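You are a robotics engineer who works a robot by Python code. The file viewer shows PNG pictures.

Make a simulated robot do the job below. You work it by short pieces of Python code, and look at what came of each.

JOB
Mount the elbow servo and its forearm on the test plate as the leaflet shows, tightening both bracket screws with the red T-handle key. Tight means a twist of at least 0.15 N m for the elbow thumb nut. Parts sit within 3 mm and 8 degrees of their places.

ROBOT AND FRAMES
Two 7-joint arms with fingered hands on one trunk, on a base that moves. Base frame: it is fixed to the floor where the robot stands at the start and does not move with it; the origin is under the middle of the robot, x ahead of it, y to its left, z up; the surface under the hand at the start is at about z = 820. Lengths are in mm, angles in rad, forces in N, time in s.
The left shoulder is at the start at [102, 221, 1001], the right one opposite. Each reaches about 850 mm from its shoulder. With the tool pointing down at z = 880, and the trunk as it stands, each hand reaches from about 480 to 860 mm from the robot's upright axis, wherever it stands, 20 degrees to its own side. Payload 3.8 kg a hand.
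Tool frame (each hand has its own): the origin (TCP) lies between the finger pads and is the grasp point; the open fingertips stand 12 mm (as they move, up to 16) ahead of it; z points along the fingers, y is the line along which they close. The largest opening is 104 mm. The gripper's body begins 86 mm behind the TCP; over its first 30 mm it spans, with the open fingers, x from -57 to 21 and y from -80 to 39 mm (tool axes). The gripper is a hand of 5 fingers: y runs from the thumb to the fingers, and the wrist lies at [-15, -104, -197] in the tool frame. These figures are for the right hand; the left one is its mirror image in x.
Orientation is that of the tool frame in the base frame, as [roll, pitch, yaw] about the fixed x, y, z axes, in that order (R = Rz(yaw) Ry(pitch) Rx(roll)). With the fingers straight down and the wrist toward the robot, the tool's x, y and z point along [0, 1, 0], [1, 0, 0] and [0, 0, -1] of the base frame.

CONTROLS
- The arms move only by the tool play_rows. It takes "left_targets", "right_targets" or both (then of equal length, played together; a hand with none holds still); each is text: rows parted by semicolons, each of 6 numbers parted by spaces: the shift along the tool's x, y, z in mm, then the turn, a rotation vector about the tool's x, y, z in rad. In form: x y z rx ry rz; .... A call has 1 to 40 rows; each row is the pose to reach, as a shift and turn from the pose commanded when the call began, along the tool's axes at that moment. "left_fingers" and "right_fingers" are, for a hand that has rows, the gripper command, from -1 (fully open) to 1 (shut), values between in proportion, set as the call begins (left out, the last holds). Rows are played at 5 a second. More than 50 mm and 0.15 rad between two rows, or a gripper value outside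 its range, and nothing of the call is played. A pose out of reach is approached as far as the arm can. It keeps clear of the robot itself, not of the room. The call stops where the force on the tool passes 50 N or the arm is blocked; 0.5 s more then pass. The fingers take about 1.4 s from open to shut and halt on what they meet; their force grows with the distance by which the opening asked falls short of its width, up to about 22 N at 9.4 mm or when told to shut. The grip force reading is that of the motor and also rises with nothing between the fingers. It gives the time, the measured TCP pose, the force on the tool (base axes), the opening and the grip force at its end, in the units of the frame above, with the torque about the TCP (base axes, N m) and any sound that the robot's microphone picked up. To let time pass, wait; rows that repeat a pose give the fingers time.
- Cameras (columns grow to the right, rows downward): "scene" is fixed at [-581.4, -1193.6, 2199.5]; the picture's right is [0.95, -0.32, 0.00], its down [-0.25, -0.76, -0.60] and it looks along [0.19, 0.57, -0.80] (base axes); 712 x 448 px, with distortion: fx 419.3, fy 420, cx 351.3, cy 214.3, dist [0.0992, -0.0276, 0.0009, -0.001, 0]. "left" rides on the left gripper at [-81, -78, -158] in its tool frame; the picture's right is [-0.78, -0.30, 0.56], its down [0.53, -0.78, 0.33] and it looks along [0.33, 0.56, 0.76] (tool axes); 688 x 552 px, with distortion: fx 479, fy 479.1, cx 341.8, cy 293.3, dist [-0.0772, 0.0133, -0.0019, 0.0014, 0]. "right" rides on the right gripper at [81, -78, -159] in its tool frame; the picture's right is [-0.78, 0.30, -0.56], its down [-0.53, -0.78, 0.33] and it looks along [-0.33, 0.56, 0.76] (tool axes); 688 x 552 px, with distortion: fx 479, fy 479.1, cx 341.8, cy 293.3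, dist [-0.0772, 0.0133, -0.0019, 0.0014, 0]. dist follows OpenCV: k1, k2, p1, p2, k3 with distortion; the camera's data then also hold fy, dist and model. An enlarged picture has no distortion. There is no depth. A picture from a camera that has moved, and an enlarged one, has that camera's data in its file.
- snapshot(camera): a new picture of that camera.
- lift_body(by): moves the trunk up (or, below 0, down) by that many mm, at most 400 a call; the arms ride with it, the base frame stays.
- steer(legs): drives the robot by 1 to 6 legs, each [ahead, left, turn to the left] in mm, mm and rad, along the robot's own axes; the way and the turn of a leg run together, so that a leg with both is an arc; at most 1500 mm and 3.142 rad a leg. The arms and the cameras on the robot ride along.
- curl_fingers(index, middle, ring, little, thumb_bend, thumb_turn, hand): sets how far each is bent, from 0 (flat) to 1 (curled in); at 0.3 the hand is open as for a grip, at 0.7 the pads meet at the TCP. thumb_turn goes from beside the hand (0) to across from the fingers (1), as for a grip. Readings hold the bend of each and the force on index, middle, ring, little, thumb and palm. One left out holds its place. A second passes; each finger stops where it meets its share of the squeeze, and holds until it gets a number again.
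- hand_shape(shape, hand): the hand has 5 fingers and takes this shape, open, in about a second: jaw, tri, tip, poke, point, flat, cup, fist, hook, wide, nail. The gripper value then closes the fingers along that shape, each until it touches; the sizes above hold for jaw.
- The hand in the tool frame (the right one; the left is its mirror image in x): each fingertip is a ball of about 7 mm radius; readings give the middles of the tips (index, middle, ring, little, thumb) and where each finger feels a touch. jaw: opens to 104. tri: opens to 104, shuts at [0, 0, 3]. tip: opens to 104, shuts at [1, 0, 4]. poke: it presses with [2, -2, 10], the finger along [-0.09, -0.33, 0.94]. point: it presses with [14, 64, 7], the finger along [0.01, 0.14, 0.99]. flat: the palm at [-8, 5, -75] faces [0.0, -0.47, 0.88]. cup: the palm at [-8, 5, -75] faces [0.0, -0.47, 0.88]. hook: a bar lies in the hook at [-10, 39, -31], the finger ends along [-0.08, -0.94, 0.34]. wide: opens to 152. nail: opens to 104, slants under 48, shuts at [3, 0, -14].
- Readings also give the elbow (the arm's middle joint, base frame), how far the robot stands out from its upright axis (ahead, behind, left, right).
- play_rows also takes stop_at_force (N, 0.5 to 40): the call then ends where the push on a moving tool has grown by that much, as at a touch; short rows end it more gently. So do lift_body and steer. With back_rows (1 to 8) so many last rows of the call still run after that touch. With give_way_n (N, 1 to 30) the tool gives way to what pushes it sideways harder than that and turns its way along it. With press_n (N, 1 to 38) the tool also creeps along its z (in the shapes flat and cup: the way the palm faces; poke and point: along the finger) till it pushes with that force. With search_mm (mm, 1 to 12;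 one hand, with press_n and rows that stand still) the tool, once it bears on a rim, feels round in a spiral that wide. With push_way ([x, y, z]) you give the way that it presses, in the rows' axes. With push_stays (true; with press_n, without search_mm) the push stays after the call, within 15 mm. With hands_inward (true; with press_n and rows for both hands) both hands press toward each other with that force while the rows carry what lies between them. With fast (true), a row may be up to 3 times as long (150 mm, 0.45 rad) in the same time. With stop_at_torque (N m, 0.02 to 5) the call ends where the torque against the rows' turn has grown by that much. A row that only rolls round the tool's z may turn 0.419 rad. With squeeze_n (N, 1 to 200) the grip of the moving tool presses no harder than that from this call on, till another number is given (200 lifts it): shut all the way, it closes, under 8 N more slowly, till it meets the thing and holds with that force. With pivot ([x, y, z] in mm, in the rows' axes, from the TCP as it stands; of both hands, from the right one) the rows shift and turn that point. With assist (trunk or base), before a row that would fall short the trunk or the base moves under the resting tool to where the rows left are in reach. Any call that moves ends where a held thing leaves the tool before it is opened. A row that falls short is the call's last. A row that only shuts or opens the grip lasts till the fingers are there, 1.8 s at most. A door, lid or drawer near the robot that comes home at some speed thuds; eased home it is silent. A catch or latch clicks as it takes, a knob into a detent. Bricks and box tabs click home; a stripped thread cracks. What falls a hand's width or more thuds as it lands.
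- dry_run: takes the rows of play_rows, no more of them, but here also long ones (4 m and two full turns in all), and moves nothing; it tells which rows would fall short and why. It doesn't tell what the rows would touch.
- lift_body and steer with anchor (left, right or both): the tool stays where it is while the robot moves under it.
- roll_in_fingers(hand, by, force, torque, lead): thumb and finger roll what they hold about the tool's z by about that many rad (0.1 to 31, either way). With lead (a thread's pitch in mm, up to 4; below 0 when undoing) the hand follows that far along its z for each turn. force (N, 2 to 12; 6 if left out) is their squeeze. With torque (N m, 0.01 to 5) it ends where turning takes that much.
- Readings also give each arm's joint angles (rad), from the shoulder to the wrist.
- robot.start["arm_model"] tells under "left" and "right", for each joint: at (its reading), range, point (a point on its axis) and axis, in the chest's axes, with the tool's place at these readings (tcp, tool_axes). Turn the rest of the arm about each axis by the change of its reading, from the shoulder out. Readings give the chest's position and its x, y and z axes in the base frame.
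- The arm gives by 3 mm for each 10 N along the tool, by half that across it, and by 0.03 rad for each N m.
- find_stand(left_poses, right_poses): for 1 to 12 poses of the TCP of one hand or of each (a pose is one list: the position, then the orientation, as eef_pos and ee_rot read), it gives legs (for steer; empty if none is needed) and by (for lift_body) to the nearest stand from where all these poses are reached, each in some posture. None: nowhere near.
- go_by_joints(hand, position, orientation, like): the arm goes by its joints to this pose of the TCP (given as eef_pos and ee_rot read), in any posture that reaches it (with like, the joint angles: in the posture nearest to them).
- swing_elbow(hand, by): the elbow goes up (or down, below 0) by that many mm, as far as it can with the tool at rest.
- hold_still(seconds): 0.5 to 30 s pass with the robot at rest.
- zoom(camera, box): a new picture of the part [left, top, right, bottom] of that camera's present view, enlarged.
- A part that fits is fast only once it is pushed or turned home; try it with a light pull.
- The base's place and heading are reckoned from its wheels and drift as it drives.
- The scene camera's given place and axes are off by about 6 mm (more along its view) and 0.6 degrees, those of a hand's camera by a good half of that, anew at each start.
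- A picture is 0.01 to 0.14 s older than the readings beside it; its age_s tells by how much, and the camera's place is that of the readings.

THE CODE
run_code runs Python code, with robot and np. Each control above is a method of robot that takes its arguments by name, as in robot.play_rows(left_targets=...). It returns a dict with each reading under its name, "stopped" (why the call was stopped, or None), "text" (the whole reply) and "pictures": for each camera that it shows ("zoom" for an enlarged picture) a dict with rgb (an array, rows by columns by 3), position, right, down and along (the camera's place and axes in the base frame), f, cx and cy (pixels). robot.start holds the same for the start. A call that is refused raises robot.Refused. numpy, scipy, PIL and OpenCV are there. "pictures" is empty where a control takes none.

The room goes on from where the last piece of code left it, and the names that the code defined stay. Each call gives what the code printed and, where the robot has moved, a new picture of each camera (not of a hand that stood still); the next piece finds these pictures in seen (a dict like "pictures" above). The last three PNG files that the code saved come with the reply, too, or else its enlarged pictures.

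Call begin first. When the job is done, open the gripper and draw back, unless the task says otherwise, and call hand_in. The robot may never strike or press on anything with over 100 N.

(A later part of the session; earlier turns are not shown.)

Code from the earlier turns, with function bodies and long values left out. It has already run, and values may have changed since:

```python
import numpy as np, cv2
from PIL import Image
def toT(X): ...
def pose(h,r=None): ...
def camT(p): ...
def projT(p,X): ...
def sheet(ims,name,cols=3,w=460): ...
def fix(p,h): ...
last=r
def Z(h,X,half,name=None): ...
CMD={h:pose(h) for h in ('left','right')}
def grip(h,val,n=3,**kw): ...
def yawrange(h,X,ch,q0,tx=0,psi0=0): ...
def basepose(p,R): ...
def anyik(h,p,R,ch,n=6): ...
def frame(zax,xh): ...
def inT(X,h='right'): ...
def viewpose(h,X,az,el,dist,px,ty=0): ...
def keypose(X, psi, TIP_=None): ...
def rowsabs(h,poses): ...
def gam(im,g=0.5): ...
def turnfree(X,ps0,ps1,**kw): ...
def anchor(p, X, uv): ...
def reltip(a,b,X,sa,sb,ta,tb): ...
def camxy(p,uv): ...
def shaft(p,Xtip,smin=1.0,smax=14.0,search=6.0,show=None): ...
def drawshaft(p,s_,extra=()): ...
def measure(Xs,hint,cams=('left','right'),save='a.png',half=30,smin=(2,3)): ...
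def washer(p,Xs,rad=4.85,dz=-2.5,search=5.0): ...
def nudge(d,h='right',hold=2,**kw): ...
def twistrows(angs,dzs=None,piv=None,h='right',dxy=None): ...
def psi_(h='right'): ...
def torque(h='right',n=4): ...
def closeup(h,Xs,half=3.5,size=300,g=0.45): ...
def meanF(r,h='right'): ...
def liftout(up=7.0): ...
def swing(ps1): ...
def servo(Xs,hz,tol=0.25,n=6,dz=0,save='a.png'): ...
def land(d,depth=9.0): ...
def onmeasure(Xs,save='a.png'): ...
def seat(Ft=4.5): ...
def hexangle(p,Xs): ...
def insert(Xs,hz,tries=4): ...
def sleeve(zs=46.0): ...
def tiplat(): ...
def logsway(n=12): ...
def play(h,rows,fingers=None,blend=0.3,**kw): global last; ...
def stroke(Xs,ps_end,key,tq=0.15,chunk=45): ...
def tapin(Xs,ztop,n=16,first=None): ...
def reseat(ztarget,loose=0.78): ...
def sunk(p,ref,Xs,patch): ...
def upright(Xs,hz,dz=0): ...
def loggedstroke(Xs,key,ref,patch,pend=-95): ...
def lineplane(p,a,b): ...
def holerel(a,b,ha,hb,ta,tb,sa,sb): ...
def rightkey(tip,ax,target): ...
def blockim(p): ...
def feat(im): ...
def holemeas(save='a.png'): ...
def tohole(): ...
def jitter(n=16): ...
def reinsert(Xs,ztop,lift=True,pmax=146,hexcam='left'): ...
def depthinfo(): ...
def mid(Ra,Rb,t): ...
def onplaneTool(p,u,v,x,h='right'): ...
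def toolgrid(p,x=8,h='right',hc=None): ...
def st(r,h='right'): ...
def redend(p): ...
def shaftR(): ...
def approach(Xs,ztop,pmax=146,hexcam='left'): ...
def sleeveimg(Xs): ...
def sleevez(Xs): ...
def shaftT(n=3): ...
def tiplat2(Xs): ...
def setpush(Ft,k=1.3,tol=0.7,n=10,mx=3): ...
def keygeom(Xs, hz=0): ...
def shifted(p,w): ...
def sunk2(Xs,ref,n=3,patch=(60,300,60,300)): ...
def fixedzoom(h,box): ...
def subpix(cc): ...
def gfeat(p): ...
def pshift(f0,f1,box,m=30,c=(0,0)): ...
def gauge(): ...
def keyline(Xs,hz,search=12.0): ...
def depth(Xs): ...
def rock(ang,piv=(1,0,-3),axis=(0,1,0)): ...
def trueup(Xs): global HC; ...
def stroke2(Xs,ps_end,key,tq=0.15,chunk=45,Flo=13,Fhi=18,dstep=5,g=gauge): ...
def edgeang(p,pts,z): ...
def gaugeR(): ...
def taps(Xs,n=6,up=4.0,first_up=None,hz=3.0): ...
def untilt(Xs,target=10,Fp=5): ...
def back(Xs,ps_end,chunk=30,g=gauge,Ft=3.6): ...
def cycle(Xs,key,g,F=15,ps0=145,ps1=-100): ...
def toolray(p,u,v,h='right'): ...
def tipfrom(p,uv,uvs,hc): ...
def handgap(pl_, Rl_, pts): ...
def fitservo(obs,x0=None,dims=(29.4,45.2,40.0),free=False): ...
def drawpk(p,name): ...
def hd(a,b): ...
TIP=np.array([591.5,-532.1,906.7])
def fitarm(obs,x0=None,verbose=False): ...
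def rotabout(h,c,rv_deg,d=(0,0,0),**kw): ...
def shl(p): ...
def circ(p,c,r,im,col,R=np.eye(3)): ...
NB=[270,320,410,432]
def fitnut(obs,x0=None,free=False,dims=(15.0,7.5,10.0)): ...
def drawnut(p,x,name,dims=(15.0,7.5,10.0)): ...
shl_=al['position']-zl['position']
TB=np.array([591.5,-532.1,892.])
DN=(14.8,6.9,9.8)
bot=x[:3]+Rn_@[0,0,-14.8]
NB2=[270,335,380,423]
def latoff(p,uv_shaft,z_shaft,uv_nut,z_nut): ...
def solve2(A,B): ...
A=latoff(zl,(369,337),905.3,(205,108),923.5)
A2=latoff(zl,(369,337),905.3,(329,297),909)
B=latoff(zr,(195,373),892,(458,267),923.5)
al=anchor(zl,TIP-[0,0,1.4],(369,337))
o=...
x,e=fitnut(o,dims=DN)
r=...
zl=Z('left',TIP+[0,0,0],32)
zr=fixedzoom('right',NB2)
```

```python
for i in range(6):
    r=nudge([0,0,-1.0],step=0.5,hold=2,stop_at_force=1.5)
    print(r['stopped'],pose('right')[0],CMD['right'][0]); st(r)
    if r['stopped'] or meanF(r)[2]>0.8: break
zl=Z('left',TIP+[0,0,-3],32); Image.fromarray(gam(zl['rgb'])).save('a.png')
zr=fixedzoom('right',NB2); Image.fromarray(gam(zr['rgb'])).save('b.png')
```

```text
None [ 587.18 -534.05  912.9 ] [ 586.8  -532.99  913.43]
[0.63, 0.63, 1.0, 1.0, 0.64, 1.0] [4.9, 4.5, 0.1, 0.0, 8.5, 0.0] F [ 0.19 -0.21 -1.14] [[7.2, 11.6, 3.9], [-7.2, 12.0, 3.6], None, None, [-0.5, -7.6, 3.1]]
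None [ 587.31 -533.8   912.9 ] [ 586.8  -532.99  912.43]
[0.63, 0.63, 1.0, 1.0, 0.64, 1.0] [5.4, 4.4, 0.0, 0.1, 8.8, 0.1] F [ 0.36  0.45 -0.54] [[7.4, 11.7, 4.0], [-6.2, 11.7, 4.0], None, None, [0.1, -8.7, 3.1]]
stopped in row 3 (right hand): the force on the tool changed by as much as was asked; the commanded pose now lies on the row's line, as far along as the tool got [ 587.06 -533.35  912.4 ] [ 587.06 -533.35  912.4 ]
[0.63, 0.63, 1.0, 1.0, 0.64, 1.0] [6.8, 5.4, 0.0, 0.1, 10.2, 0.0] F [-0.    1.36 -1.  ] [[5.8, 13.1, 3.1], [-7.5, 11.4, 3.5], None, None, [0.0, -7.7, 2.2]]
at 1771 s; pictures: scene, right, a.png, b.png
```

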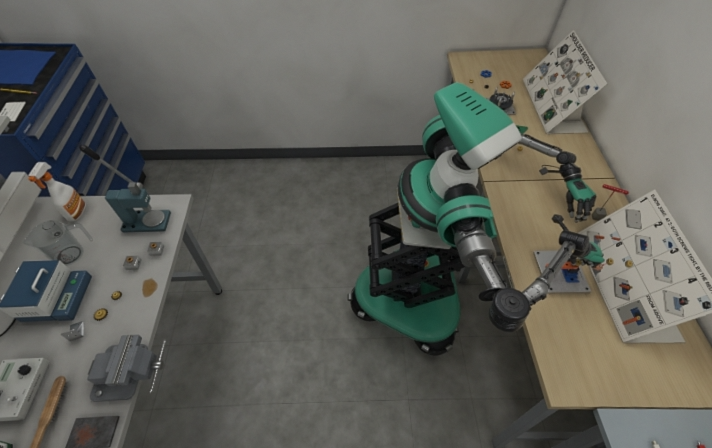

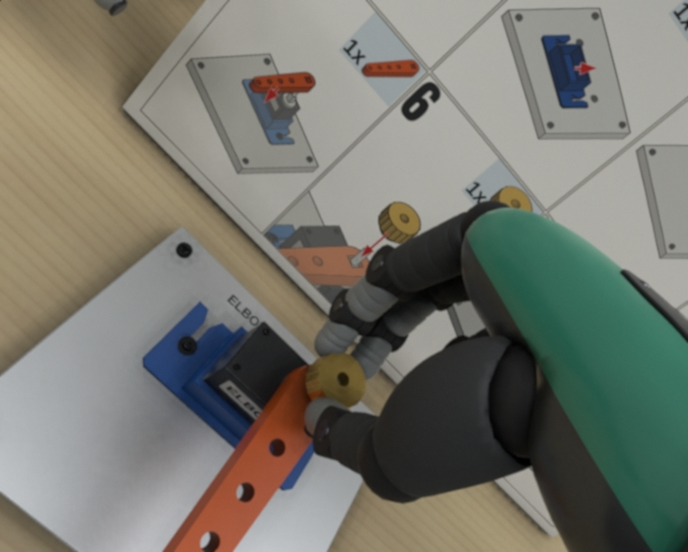

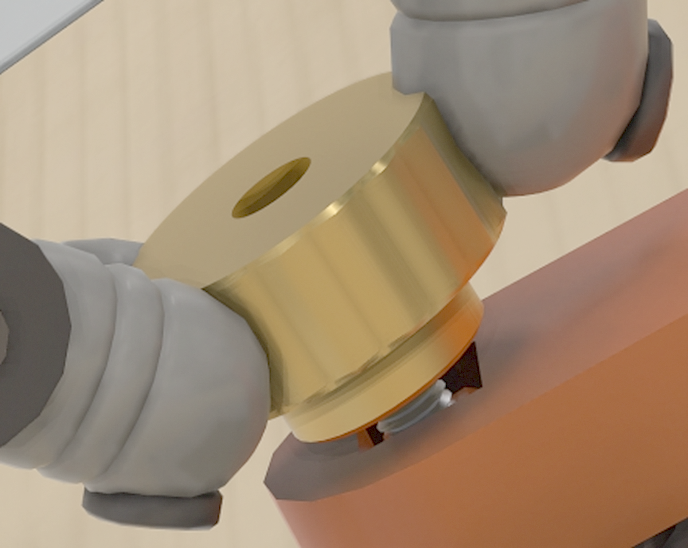

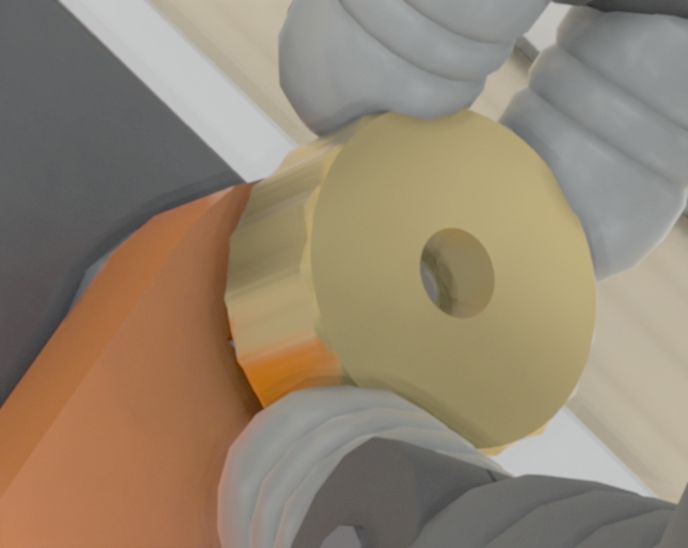

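```python
LBX=None
p_=fix(robot.snapshot(camera='left')['pictures']['left'],'left'); c_=projT(p_,TIP-[0,0,6])[0]; LBX=[int(c_[0]-36),int(c_[1]-29),int(c_[0]+36),int(c_[1]+29)]; print(LBX)
ims=[]
for i in range(7):
    r=nudge([0,0.4 if i==0 else 0,-0.6],step=0.6,hold=3)
    print(pose('right')[0],CMD['right'][0],meanF(r))
    ims.append(gam(fixedzoom('left',LBX)['rgb']))
    if meanF(r)[2]>1.5: break
sheet(ims,'a.png',3,460)
```

```text
[430, 97, 502, 155]
[ 586.91 -533.19  912.1 ] [ 587.06 -532.95  911.8 ] [ 0.85  0.82 -0.34]
[ 587.   -533.16  912.  ] [ 587.06 -532.95  911.2 ] [0.62 0.67 0.57]
[ 588.29 -533.6   910.8 ] [ 587.06 -532.95  910.6 ] [-0.12  0.22  2.27]
at 1774 s; pictures: scene, a.png
```

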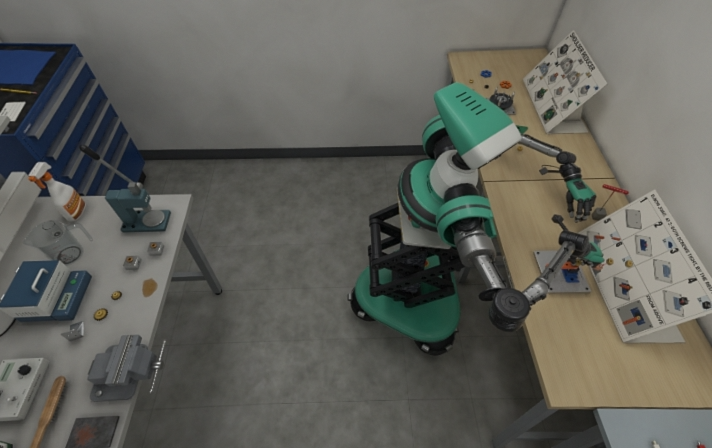

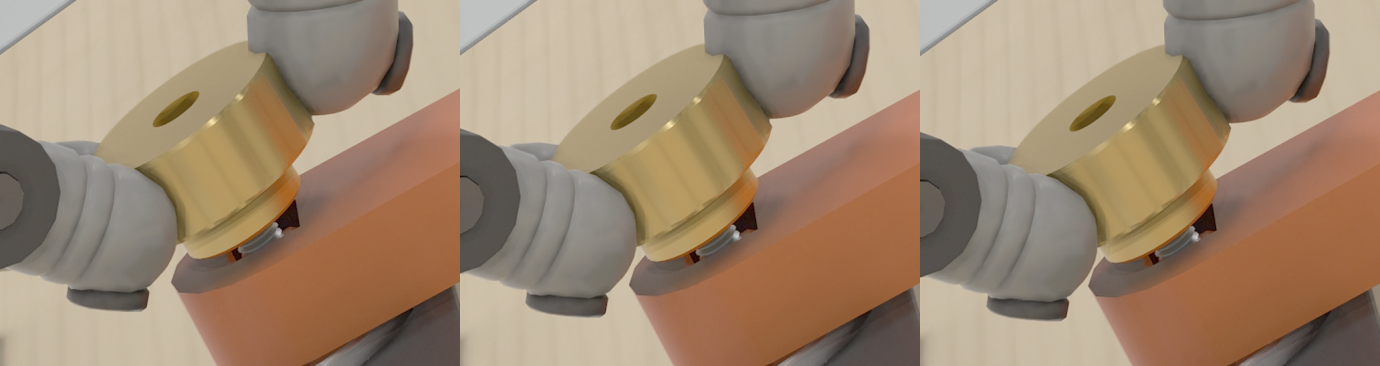

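```python
NCt=np.array([-0.2,3.0,0])
def turnnut(da,dz=None,step=7.5,**kw):
    p,R=CMD['right']; n=max(1,int(np.ceil(abs(da)/step))); angs=list(np.linspace(0,da,n+1)[1:])+[da]*2
    dz=da/360*0.8 if dz is None else dz
    return play('right',twistrows(angs,[a/da*dz for a in angs],piv=p+R@NCt),blend=0,**kw)
ims=[]
for i in range(3):
    r=turnnut(-33,stop_at_torque=0.1); print(r['stopped'],round(psi_(),1),CMD['right'][0],toT(r['right_wrist_torque'])); st(r)
    ims.append(gam(fixedzoom('left',LBX)['rgb']))
    if r['stopped'] or np.linalg.norm(meanF(r)[:2])>3: break
sheet(ims,'a.png',3,460)
zr=fixedzoom('right',NB2); Image.fromarray(gam(zr['rgb'])).save('b.png')
```

```text
None -18.0 [ 587.22 -531.25  910.53] [0.   0.   0.03]
[0.63, 0.63, 1.0, 1.0, 0.65, 1.0] [6.0, 5.4, 0.1, 0.0, 8.7, 0.0] F [1.2  0.55 2.15] [[5.4, 11.7, 4.2], [-7.5, 13.0, 4.2], None, None, [0.3, -8.0, 3.8]]
None -51.0 [ 588.28 -529.91  910.45] [-0.02 -0.01  0.05]
[0.63, 0.63, 1.0, 1.0, 0.65, 1.0] [5.6, 5.1, 0.0, 0.0, 8.7, 0.0] F [1.07 0.06 1.92] [[6.8, 12.7, 4.4], [-6.3, 12.3, 4.6], None, None, [-0.2, -8.2, 2.6]]
None -84.0 [ 589.9  -529.37  910.38] [-0.   -0.02  0.01]
[0.63, 0.63, 1.0, 1.0, 0.65, 1.0] [5.1, 5.1, 0.0, 0.1, 9.1, 0.1] F [ 0.42 -0.18  1.57] [[6.1, 12.3, 4.1], [-6.3, 12.1, 4.8], None, None, [-0.3, -8.0, 3.3]]
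at 1779 s; pictures: scene, right, a.png, b.png
```

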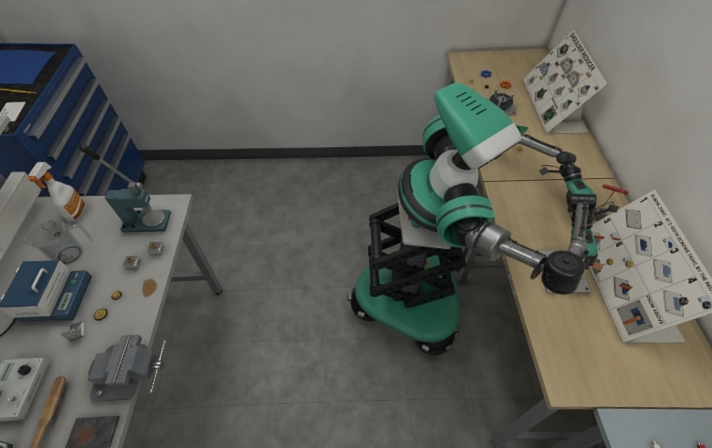

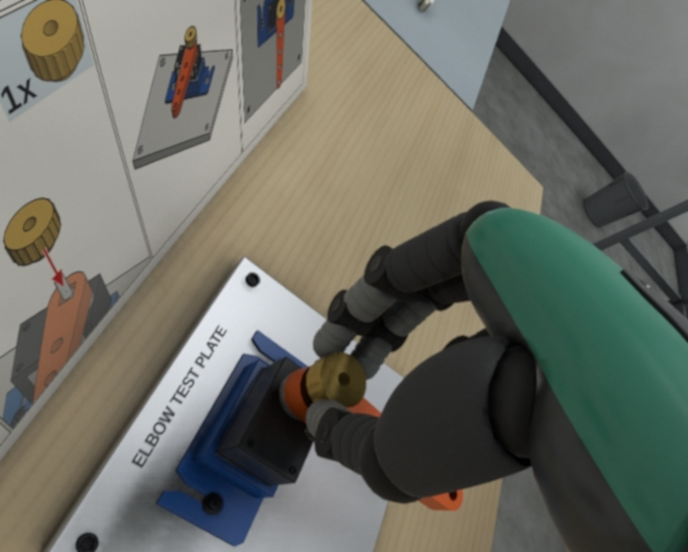

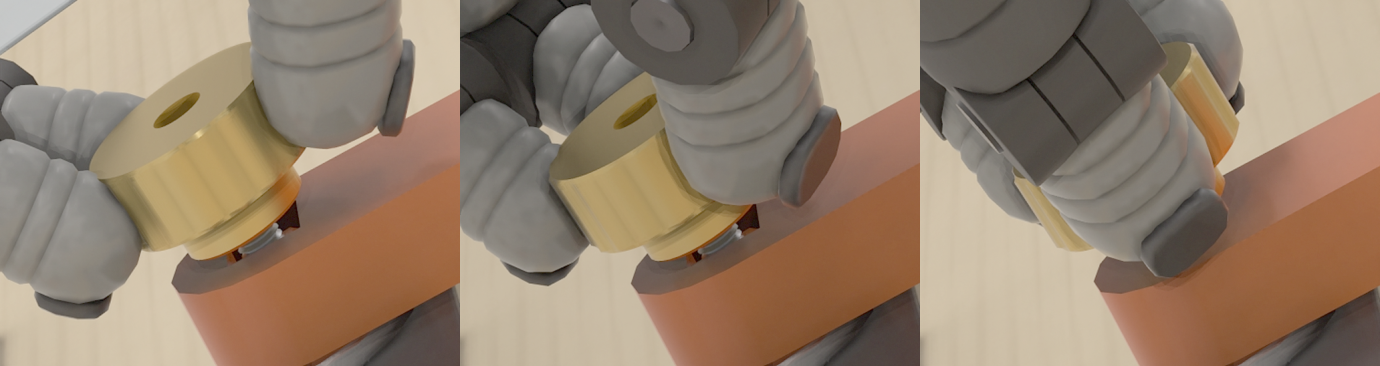

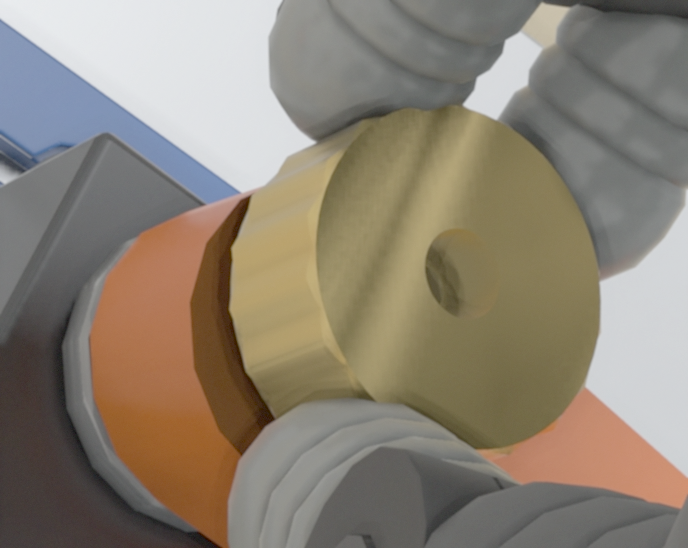

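```python
def swingto(ps,step=8):
    p,R=CMD['right']; da=ps-psi_(); n=max(1,int(np.ceil(abs(da)/step))); angs=list(np.linspace(0,da,n+1)[1:])+[da]*2
    return play('right',twistrows(angs,piv=p+R@NCt),blend=0,stop_at_force=4)
r=nudge([0,0,0.9],hold=2); st(r)
r=grip('right',0.42,n=4,blend=0); st(r)
r=swingto(15); print(r['stopped'],psi_(),CMD['right'][0],pose('right')[0]); st(r)
n0=fixedzoom('left',LBX); Image.fromarray(gam(n0['rgb'])).save('a.png')
zr=fixedzoom('right',NB); Image.fromarray(gam(zr['rgb'])).save('b.png')
```

```text
[0.63, 0.63, 1.0, 1.0, 0.64, 1.0] [5.3, 5.6, 0.1, 0.0, 10.3, 0.1] F [-0.15 -0.05  0.8 ] [[7.3, 12.0, 4.3], [-7.1, 12.7, 3.5], None, None, [1.5, -8.3, 1.9]]
[0.58, 0.58, 0.95, 0.96, 0.58, 1.0] [0.1, 0.1, 0.0, 0.0, 0.0, 0.0] F [ 0.1  -0.07  0.64] None
None 15.000000000000012 [ 587.06 -532.95  911.28] [ 587.85 -533.52  910.3 ]
[0.58, 0.58, 0.95, 0.96, 0.58, 1.0] [0.1, 0.1, 0.0, 0.1, 0.1, 0.0] F [0.25 0.01 0.23] None
at 1785 s; pictures: scene, right, a.png, b.png
```

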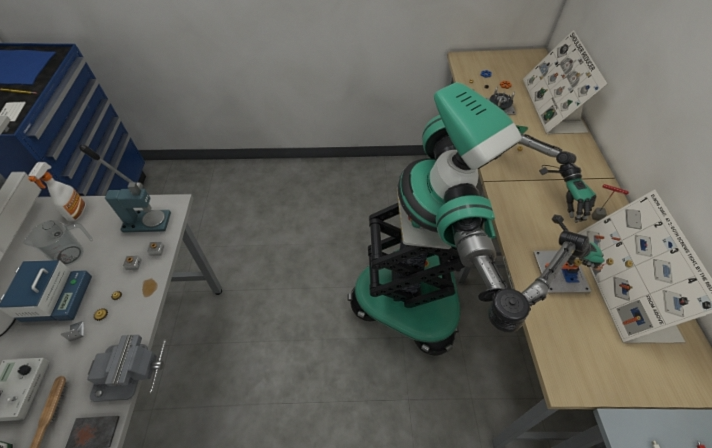

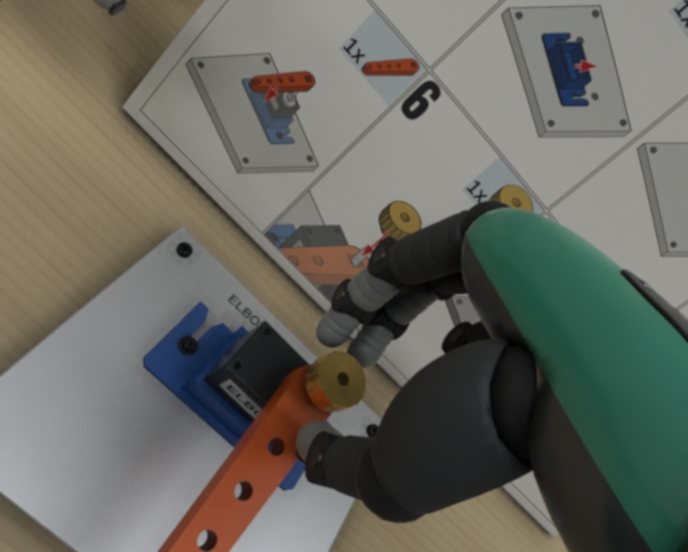

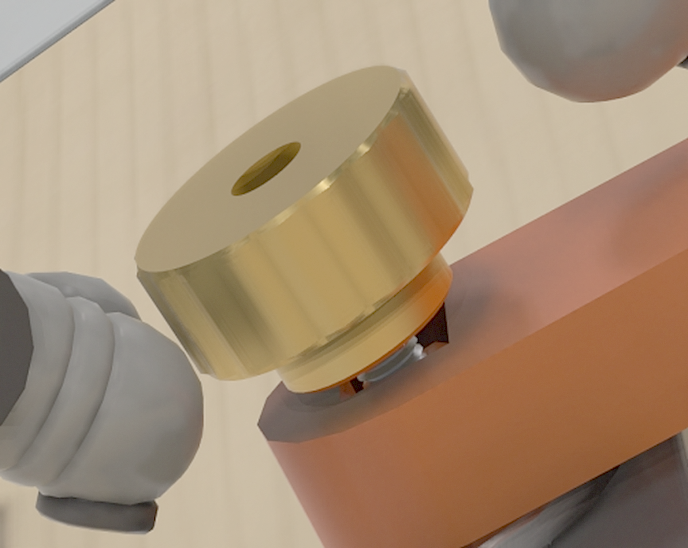

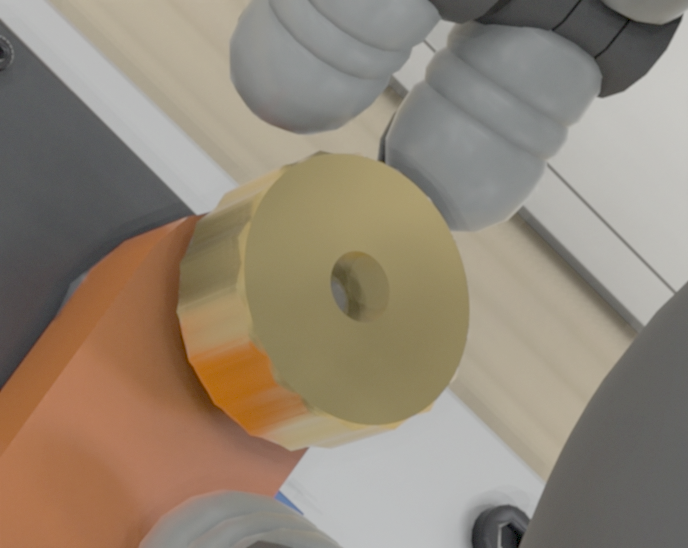

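```python
def nutz(p,uv):
    a=dict(p); a['position']=p['position']+shl_
    zs=np.arange(903,916,0.02); U=projT(a,np.array([[591.5,-532.1,z] for z in zs])); d=np.linalg.norm(U-np.array(uv),axis=1); return round(zs[d.argmin()],2),round(d.min(),1)
def holeuv(p):
    im=p['rgb'].astype(float); g=cv2.GaussianBlur(im,(0,0),1.5)
    m=(g[...,2]<0.35*g[...,0])&(g[...,1]>0.62*g[...,0]); m[260:]=0; m[:120]=0; m[:,:200]=0; m[:,370:]=0
    n,lab,stt,cen=cv2.connectedComponentsWithStats(m.astype(np.uint8)); 
    return [(tuple(np.round(cen[i],1)),stt[i,4]) for i in range(1,n) if stt[i,4]>200]
print(nutz(n0,(266,168)),holeuv(n0))
TOT=99
def stroke(ps0=140,ps1=-60,val=0.72,tq=0.09,push=0.8,chunk=50):
    global TOT
    r=swingto(ps0)
    if r['stopped']: print('swing',r['stopped']); return r
    for v in (0.56,val): r=grip('right',v,n=3,blend=0)
    r=nudge([0,0,-push],hold=2); st(r)
    while psi_()>ps1+1:
        a0=psi_(); r=turnnut(max(-chunk,ps1-a0),stop_at_torque=tq); TOT+=a0-psi_(); F=meanF(r)
        print(' psi %.0f'%psi_(),CMD['right'][0],'F',F,'Tz %.3f'%toT(r['right_wrist_torque'])[2],r['right_finger forces'],r['stopped'])
        if r['stopped'] or np.linalg.norm(F)>6: break
    return r
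def letgo(up=0.8,ps=15):
    r=nudge([0,0,up],hold=1); r=grip('right',0.42,n=4,blend=0)
    r=swingto(ps); 
    if r['stopped']: print(r['stopped'])
    return fixedzoom('left',LBX)
r=stroke()
if not r['stopped']:
    n1=letgo(); print(TOT,holeuv(n1)); sheet([gam(n0['rgb']),gam(n1['rgb'])],'a.png',2,688)
```

```text
(np.float64(910.96), np.float64(4.8)) [((np.float64(264.6), np.float64(168.2)), np.int32(1245)), ((np.float64(322.2), np.float64(223.3)), np.int32(7695))]
[0.63, 0.64, 1.0, 1.0, 0.63, 1.0] [2.8, 3.4, 0.1, 0.1, 5.6, 0.0] F [-0.45  0.53  0.59] [[5.1, 11.4, 4.1], [-6.3, 11.0, 4.1], None, None, [-0.9, -9.9, 2.5]]
 psi 90 [ 589.81 -535.37  910.37] F [0.58 0.86 1.49] Tz 0.020 [2.8, 3.3, 0.0, 0.0, 4.4, 0.0] None
 psi 40 [ 587.59 -534.14  910.26] F [1.31 0.45 1.26] Tz 0.010 [3.5, 4.0, 0.1, 0.0, 5.2, 0.0] None
 psi -10 [ 587.09 -531.65  910.15] F [ 0.91 -0.92  1.45] Tz 0.030 [3.1, 3.6, 0.0, 0.0, 5.2, 0.0] None
 psi -60 [ 588.69 -529.67  910.04] F [ 0.2  -2.04  1.92] Tz 0.000 [4.2, 5.2, 0.0, 0.0, 5.6, 0.1] None
298.99999999999994 [((np.float64(264.2), np.float64(177.1)), np.int32(1264)), ((np.float64(326.2), np.float64(226.4)), np.int32(6309))]
at 1807 s; pictures: scene, a.png
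```

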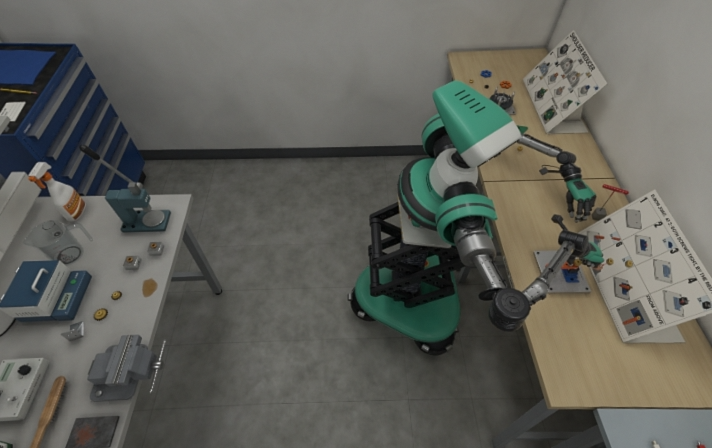

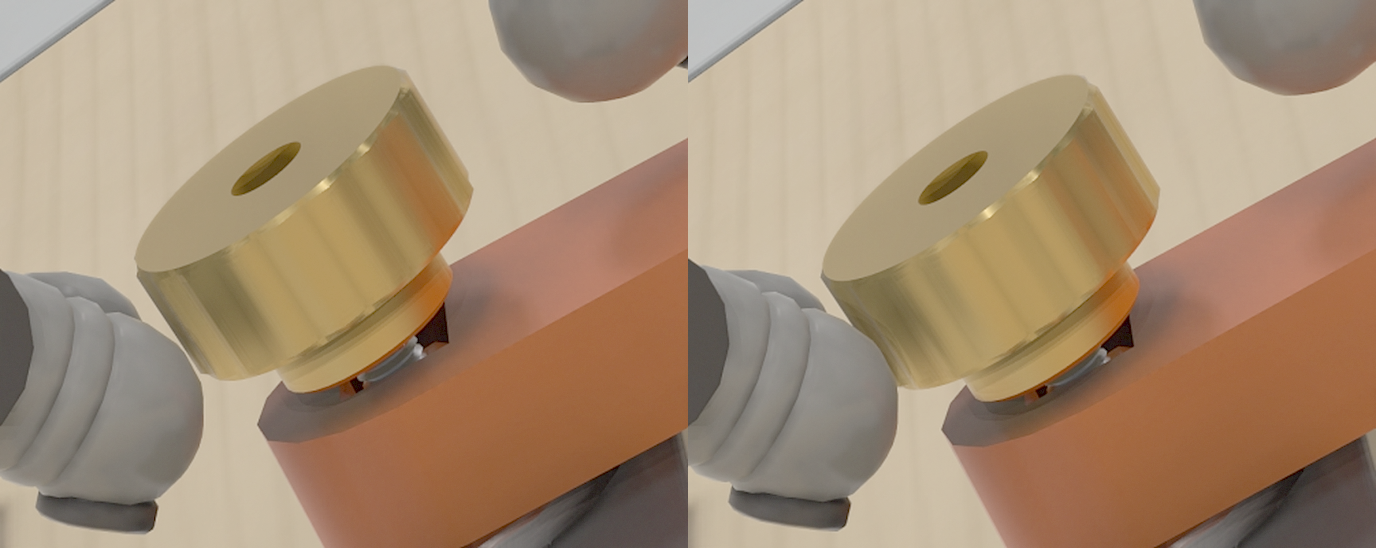

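```python
def letgo(up=0.8,ps=15):
    r=nudge([0,0,up],hold=1); r=grip('right',0.33,n=4,blend=0)
    r=swingto(ps); 
    if r['stopped']: print(r['stopped'])
    return fixedzoom('left',LBX)
r=grip('right',0.33,n=2,blend=0)
ns=[n1]
for k in range(2):
    r=stroke(val=0.74)
    if r['stopped']: break
    ns.append(letgo()); print(TOT,holeuv(ns[-1])[:1])
sheet([gam(n['rgb']) for n in ns],'a.png',3,460)
```

```text
[0.63, 0.63, 1.0, 1.0, 0.64, 1.0] [2.7, 3.9, 0.0, 0.0, 5.7, 0.0] F [-0.38  0.53  0.13] [[4.4, 10.7, 3.6], [-6.2, 11.8, 4.4], None, None, [0.5, -8.8, 2.5]]
 psi 90 [ 589.81 -535.37  909.92] F [-0.39  0.57  0.42] Tz 0.020 [3.9, 4.3, 0.0, 0.0, 7.2, 0.0] None
 psi 40 [ 587.59 -534.14  909.81] F [0.67 0.21 0.9 ] Tz 0.000 [3.2, 3.8, 0.0, 0.1, 5.4, 0.0] None
 psi -10 [ 587.09 -531.65  909.7 ] F [ 0.55 -0.22  1.24] Tz 0.050 [3.8, 3.8, 0.0, 0.1, 6.3, 0.0] None
 psi -60 [ 588.69 -529.67  909.59] F [-0.41 -1.11  0.48] Tz 0.010 [3.2, 3.7, 0.0, 0.0, 5.3, 0.0] None
498.99999999999994 [((np.float64(270.3), np.float64(178.8)), np.int32(1342))]
[0.63, 0.63, 1.0, 1.0, 0.64, 1.0] [2.7, 3.0, 0.0, 0.0, 5.0, 0.1] F [-0.16  0.24  0.41] [[5.6, 10.4, 4.3], [-5.4, 12.7, 4.1], None, None, [-1.1, -10.1, 2.8]]
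 psi 90 [ 589.81 -535.37  909.48] F [0.26 0.61 1.47] Tz 0.020 [3.3, 3.5, 0.0, 0.0, 5.3, 0.1] None
 psi 40 [ 587.59 -534.14  909.37] F [0.98 0.65 1.25] Tz 0.010 [3.0, 3.1, 0.0, 0.0, 4.9, 0.1] None
 psi -10 [ 587.09 -531.65  909.26] F [ 0.51 -0.94  1.37] Tz -0.010 [2.4, 2.8, 0.0, 0.0, 3.6, 0.0] None
 psi -60 [ 588.69 -529.67  909.15] F [ 0.54 -1.91  1.4 ] Tz 0.020 [3.6, 3.6, 0.0, 0.0, 4.1, 0.1] None
699.0 [((np.float64(270.5), np.float64(186.5)), np.int32(1331))]
at 1850 s; pictures: scene, right, a.png
```

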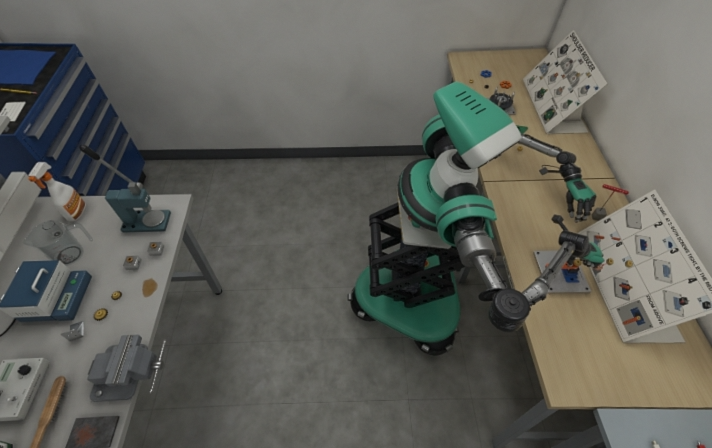

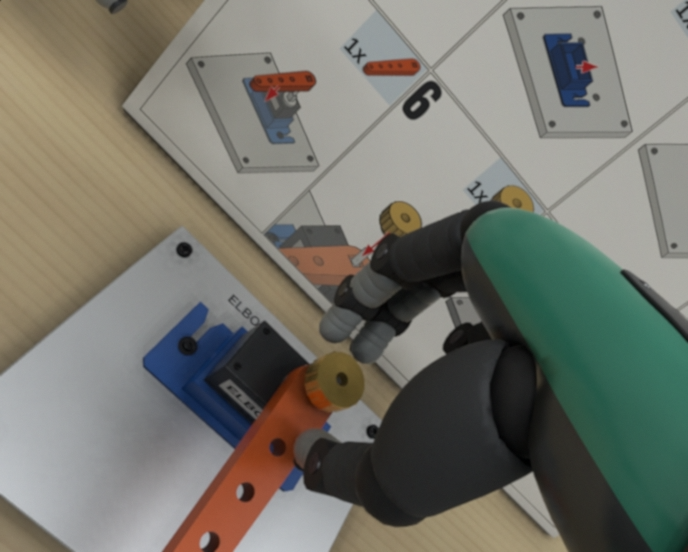

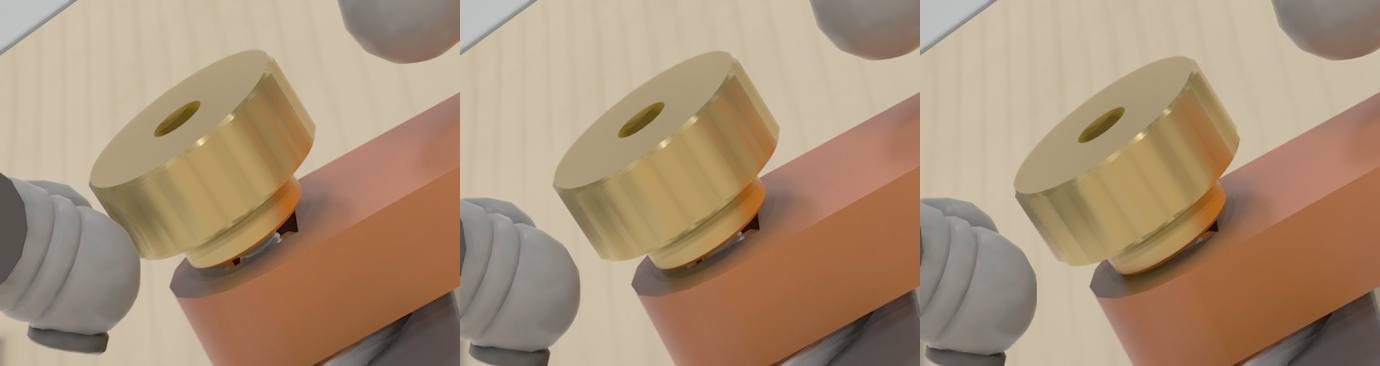

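```python
ns=[ns[-1]]
for k in range(2):
    r=stroke(val=0.77)
    if r['stopped'] or psi_()>-55: break
    ns.append(letgo()); print(TOT,holeuv(ns[-1])[:1])
else: pass
ns.append(fixedzoom('left',LBX))
sheet([gam(n['rgb']) for n in ns],'a.png',2,688)
zl=Z('left',np.array([548,-533,890.]),100); Image.fromarray(gam(zl['rgb'])).save('b.png')
```

```text
[0.63, 0.63, 1.0, 1.0, 0.65, 1.0] [5.3, 5.9, 0.0, 0.1, 9.3, 0.0] F [-0.79 -0.15  2.14] [[6.2, 11.5, 4.1], [-7.0, 12.1, 3.6], None, None, [1.2, -8.9, 3.3]]
 psi 90 [ 589.81 -535.37  909.04] F [ 0.04 -0.45  1.23] Tz 0.030 [4.9, 5.4, 0.0, 0.0, 9.8, 0.0] None
 psi 40 [ 587.59 -534.14  908.92] F [1.04 0.31 0.96] Tz 0.050 [5.0, 5.7, 0.1, 0.1, 9.2, 0.0] None
 psi -10 [ 587.09 -531.65  908.81] F [ 0.42 -0.16  0.41] Tz 0.020 [5.4, 4.9, 0.0, 0.1, 8.6, 0.0] None
 psi -60 [ 588.69 -529.67  908.7 ] F [ 0.98 -1.09  1.21] Tz 0.030 [5.4, 5.5, 0.1, 0.0, 8.6, 0.1] None
899.0 [((np.float64(278.4), np.float64(187.6)), np.int32(1418))]
[0.64, 0.64, 1.0, 1.0, 0.64, 1.0] [5.7, 7.0, 0.0, 0.0, 11.5, 0.0] F [-0.65 -0.09  2.1 ] [[5.9, 11.6, 2.8], [-5.6, 13.3, 3.4], None, None, [-1.3, -8.4, 2.0]]
 psi 90 [ 589.81 -535.37  908.59] F [-0.87  0.24  1.32] Tz 0.000 [6.8, 7.1, 0.1, 0.1, 12.1, 0.0] None
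 psi 40 [ 587.59 -534.14  908.48] F [0.02 0.55 1.  ] Tz 0.050 [7.5, 7.8, 0.0, 0.0, 11.5, 0.1] None
 psi -10 [ 587.09 -531.65  908.37] F [0.48 0.08 1.11] Tz 0.050 [7.6, 7.3, 0.1, 0.0, 11.5, 0.1] None
 psi -60 [ 588.69 -529.67  908.26] F [ 0.62 -0.26  2.32] Tz 0.020 [8.0, 7.6, 0.0, 0.1, 11.9, 0.1] None
1099.0 [((np.float64(281.7), np.float64(191.4)), np.int32(1428))]
at 1892 s; pictures: scene, a.png, b.png
```

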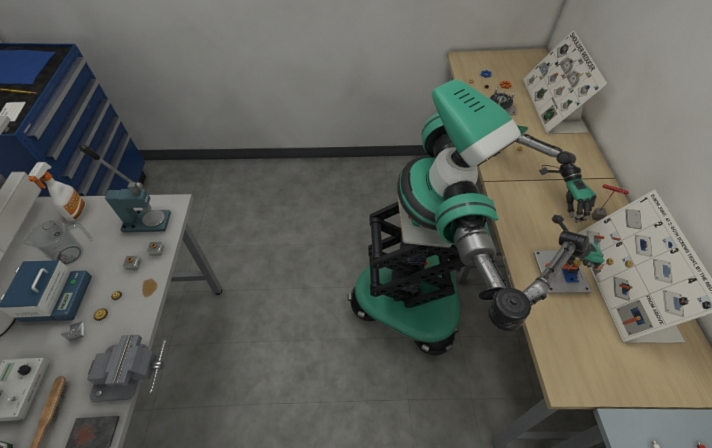

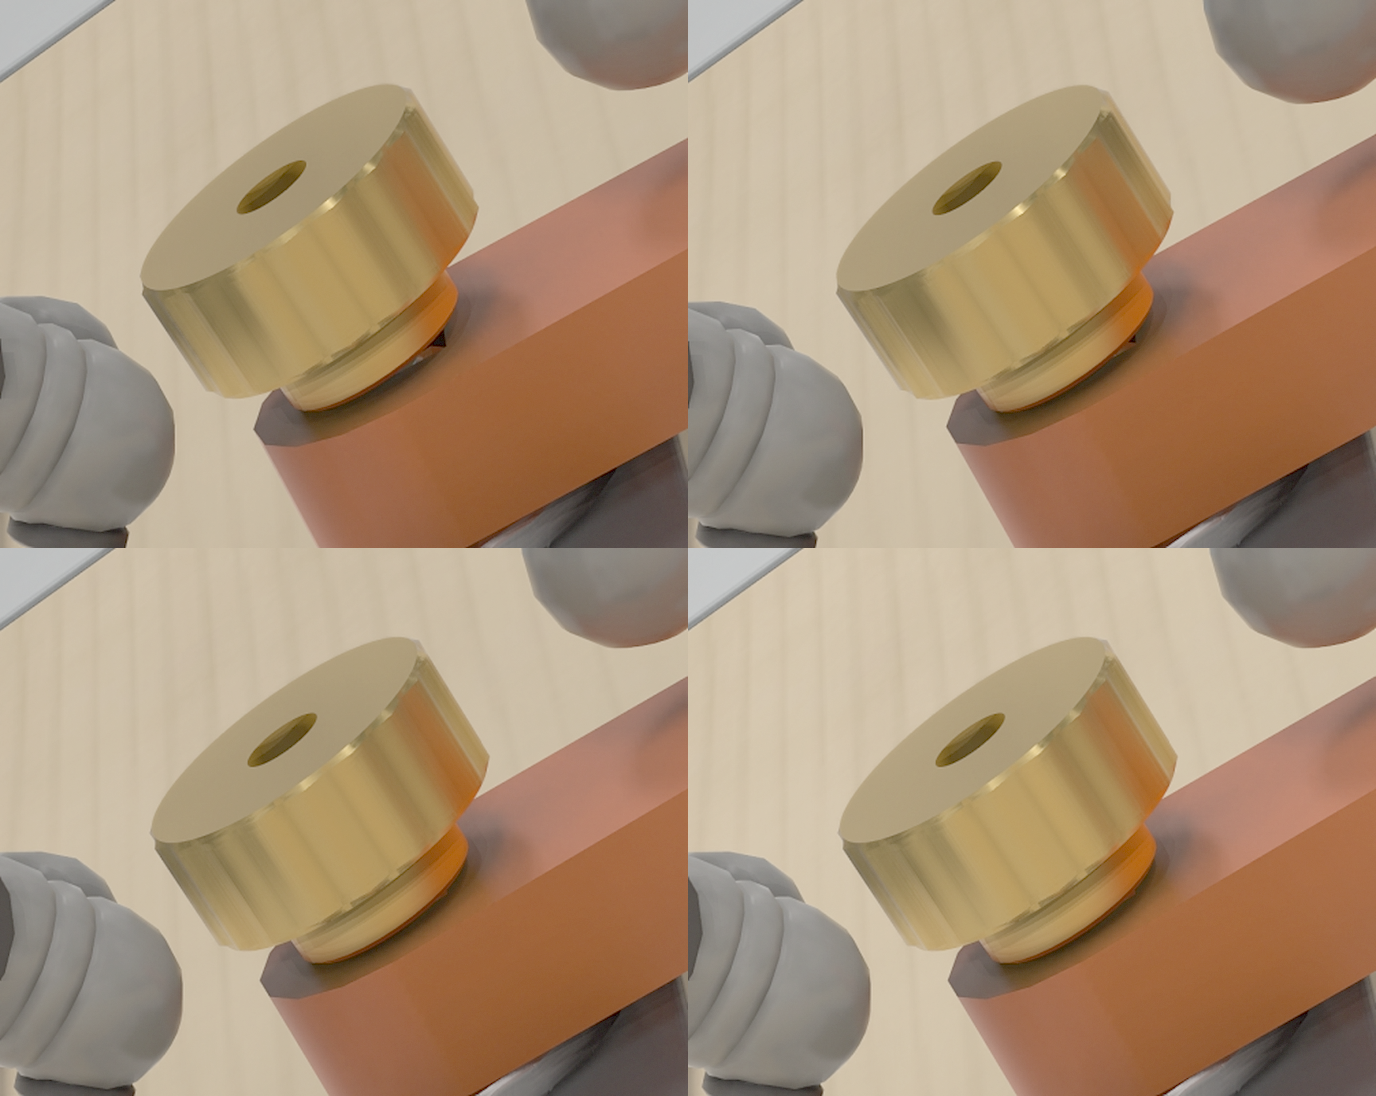

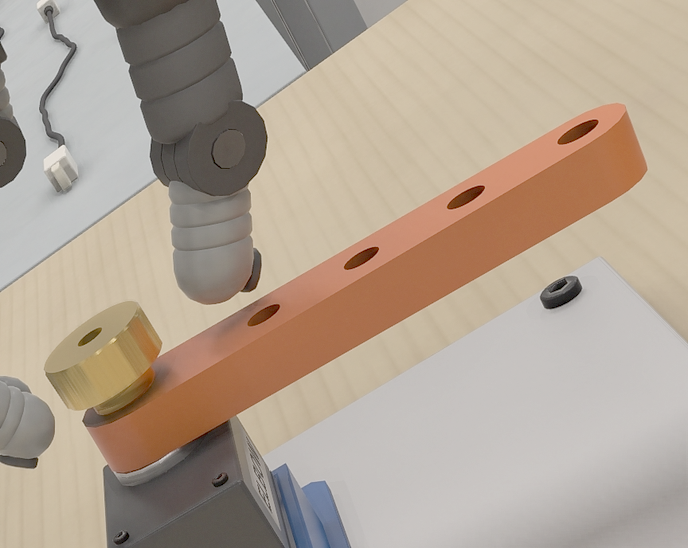

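```python
def stroke2(ps0=140,ps1=-60,val=0.77,tq=0.08,push=0.6,chunk=25,lim=0.1):
    global TOT
    r=swingto(ps0)
    if r['stopped']: print('swing',r['stopped']); return r,True
    for v in (0.56,val): r=grip('right',v,n=3,blend=0)
    r=nudge([0,0,-push],hold=2); st(r); print('T0',torque(n=3))
    while psi_()>ps1+1:
        a0=psi_(); r=turnnut(max(-chunk,ps1-a0),step=3.5,stop_at_torque=tq); TOT+=a0-psi_(); F=meanF(r); Tz=toT(r['right_wrist_torque'])[2]
        print(' psi %.0f'%psi_(),CMD['right'][0],'F',F,'Tz %.3f'%Tz,r['right_finger forces'],r['stopped'])
        if r['stopped'] or np.linalg.norm(F)>6 or Tz>lim: return r,True
    return r,False
r,halt=stroke2()
if halt: print(torque(n=5)); st(last)
else: n2=letgo(0.6); print(TOT,holeuv(n2)[:1])
Image.fromarray(gam(fixedzoom('left',LBX)['rgb'])).save('a.png')
zl=Z('left',np.array([548,-533,890.]),100); Image.fromarray(gam(zl['rgb'])).save('b.png')
```

```text
[0.64, 0.64, 1.0, 1.0, 0.64, 1.0] [5.9, 5.8, 0.1, 0.1, 10.6, 0.0] F [-1.19 -0.56  0.17] [[6.8, 11.7, 2.5], [-6.7, 10.8, 3.4], None, None, [0.2, -8.6, 3.7]]
T0 (array([0.01, 0.01, 0.01]), array([-0.66, -0.02,  0.62]))
 psi 115 [ 591.1  -535.17  908.4 ] F [-0.2   0.43 -0.09] Tz 0.010 [5.4, 5.5, 0.1, 0.0, 10.1, 0.0] None
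 psi 90 [ 589.81 -535.37  908.35] F [0.01 0.28 0.36] Tz 0.050 [6.6, 5.7, 0.0, 0.0, 10.9, 0.0] None
 psi 65 [ 588.56 -535.    908.29] F [0.33 0.34 0.05] Tz 0.060 [6.8, 5.6, 0.0, 0.1, 11.4, 0.0] None
 psi 40 [ 587.59 -534.14  908.24] F [0.08 0.22 0.22] Tz 0.040 [6.7, 5.8, 0.1, 0.0, 11.3, 0.0] None
 psi 15 [ 587.06 -532.95  908.18] F [-0.03  0.25 -0.15] Tz 0.020 [6.4, 5.8, 0.0, 0.0, 11.4, 0.0] None
 psi -10 [ 587.09 -531.65  908.12] F [-0.11 -0.16  0.78] Tz 0.010 [7.4, 5.7, 0.0, 0.0, 11.2, 0.0] None
 psi -35 [ 587.67 -530.49  908.07] F [ 0.29 -0.49  1.11] Tz 0.020 [7.6, 6.0, 0.0, 0.1, 10.8, 0.0] None
 psi -60 [ 588.69 -529.67  908.01] F [ 0.65 -1.84  1.38] Tz 0.010 [7.7, 5.9, 0.0, 0.0, 11.0, 0.1] None
1299.0 [((np.float64(284.9), np.float64(197.1)), np.int32(1399))]
at 1923 s; pictures: scene, a.png, b.png
```

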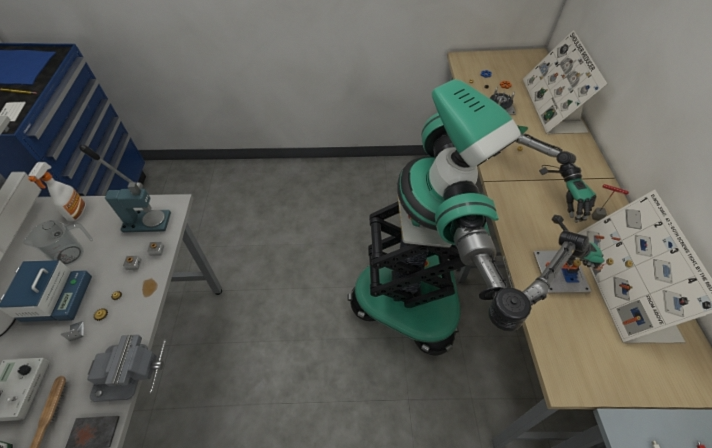

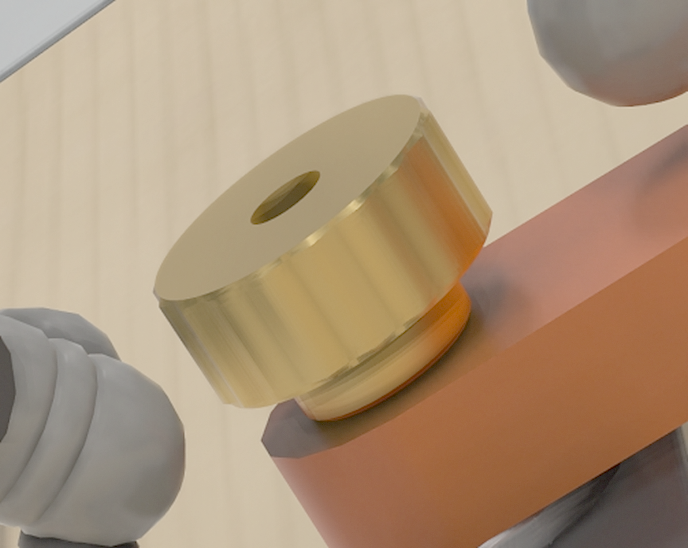

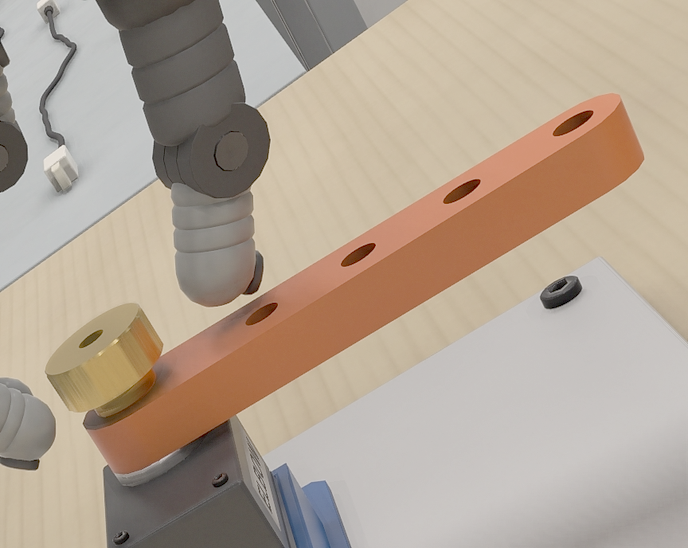

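```python
r,halt=stroke2(push=0.4)
if halt: print(torque(n=5)); st(last)
else: n2=letgo(0.5); print(TOT,holeuv(n2)[:1])
Image.fromarray(gam(fixedzoom('left',LBX)['rgb'])).save('a.png')
zl=Z('left',np.array([548,-533,890.]),100); Image.fromarray(gam(zl['rgb'])).save('b.png')
```

```text
[0.63, 0.64, 1.0, 1.0, 0.64, 1.0] [5.3, 4.8, 0.1, 0.1, 8.5, 0.0] F [-0.79  0.37  0.1 ] [[5.8, 11.9, 4.2], [-5.9, 11.0, 4.5], None, None, [1.0, -9.1, 3.1]]
T0 (array([ 0.01, -0.  ,  0.02]), array([-0.52,  0.62, -0.08]))
 psi 115 [ 591.1  -535.17  908.16] F [0.05 0.99 1.16] Tz -0.010 [4.3, 4.1, 0.0, 0.0, 6.7, 0.0] None
 psi 90 [ 589.81 -535.37  908.1 ] F [0.62 0.98 1.12] Tz 0.020 [4.5, 4.3, 0.1, 0.0, 7.3, 0.0] None
 psi 65 [ 588.56 -535.    908.05] F [0.26 0.74 0.48] Tz 0.040 [3.9, 3.6, 0.0, 0.0, 6.3, 0.0] None
 psi 40 [ 587.59 -534.14  907.99] F [1.11 0.02 1.12] Tz 0.040 [4.4, 3.8, 0.1, 0.1, 6.7, 0.0] None
 psi 15 [ 587.06 -532.95  907.94] F [ 0.37  0.45 -0.3 ] Tz 0.030 [4.1, 3.6, 0.0, 0.1, 6.8, 0.0] None
 psi -10 [ 587.09 -531.65  907.88] F [ 0.41 -1.71  1.03] Tz 0.030 [4.1, 4.6, 0.0, 0.0, 7.1, 0.0] None
 psi -35 [ 587.67 -530.49  907.82] F [-0.25 -1.87  0.96] Tz 0.040 [5.6, 6.2, 0.0, 0.1, 10.2, 0.0] None
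 psi -60 [ 588.69 -529.67  907.77] F [-0.55 -2.41  1.71] Tz 0.110 [5.6, 6.7, 0.0, 0.0, 9.5, 0.0] None
(array([-0.02, -0.01,  0.09]), array([-0.01, -1.66,  1.58]))
[0.64, 0.64, 1.0, 1.0, 0.64, 1.0] [5.5, 6.0, 0.1, 0.1, 8.5, 0.1] F [ 0.32 -1.44  1.32] [[6.2, 11.6, 2.1], [-6.6, 11.2, 4.6], None, None, [1.5, -9.1, 3.9]]
at 1953 s; pictures: scene, right, a.png, b.png
```

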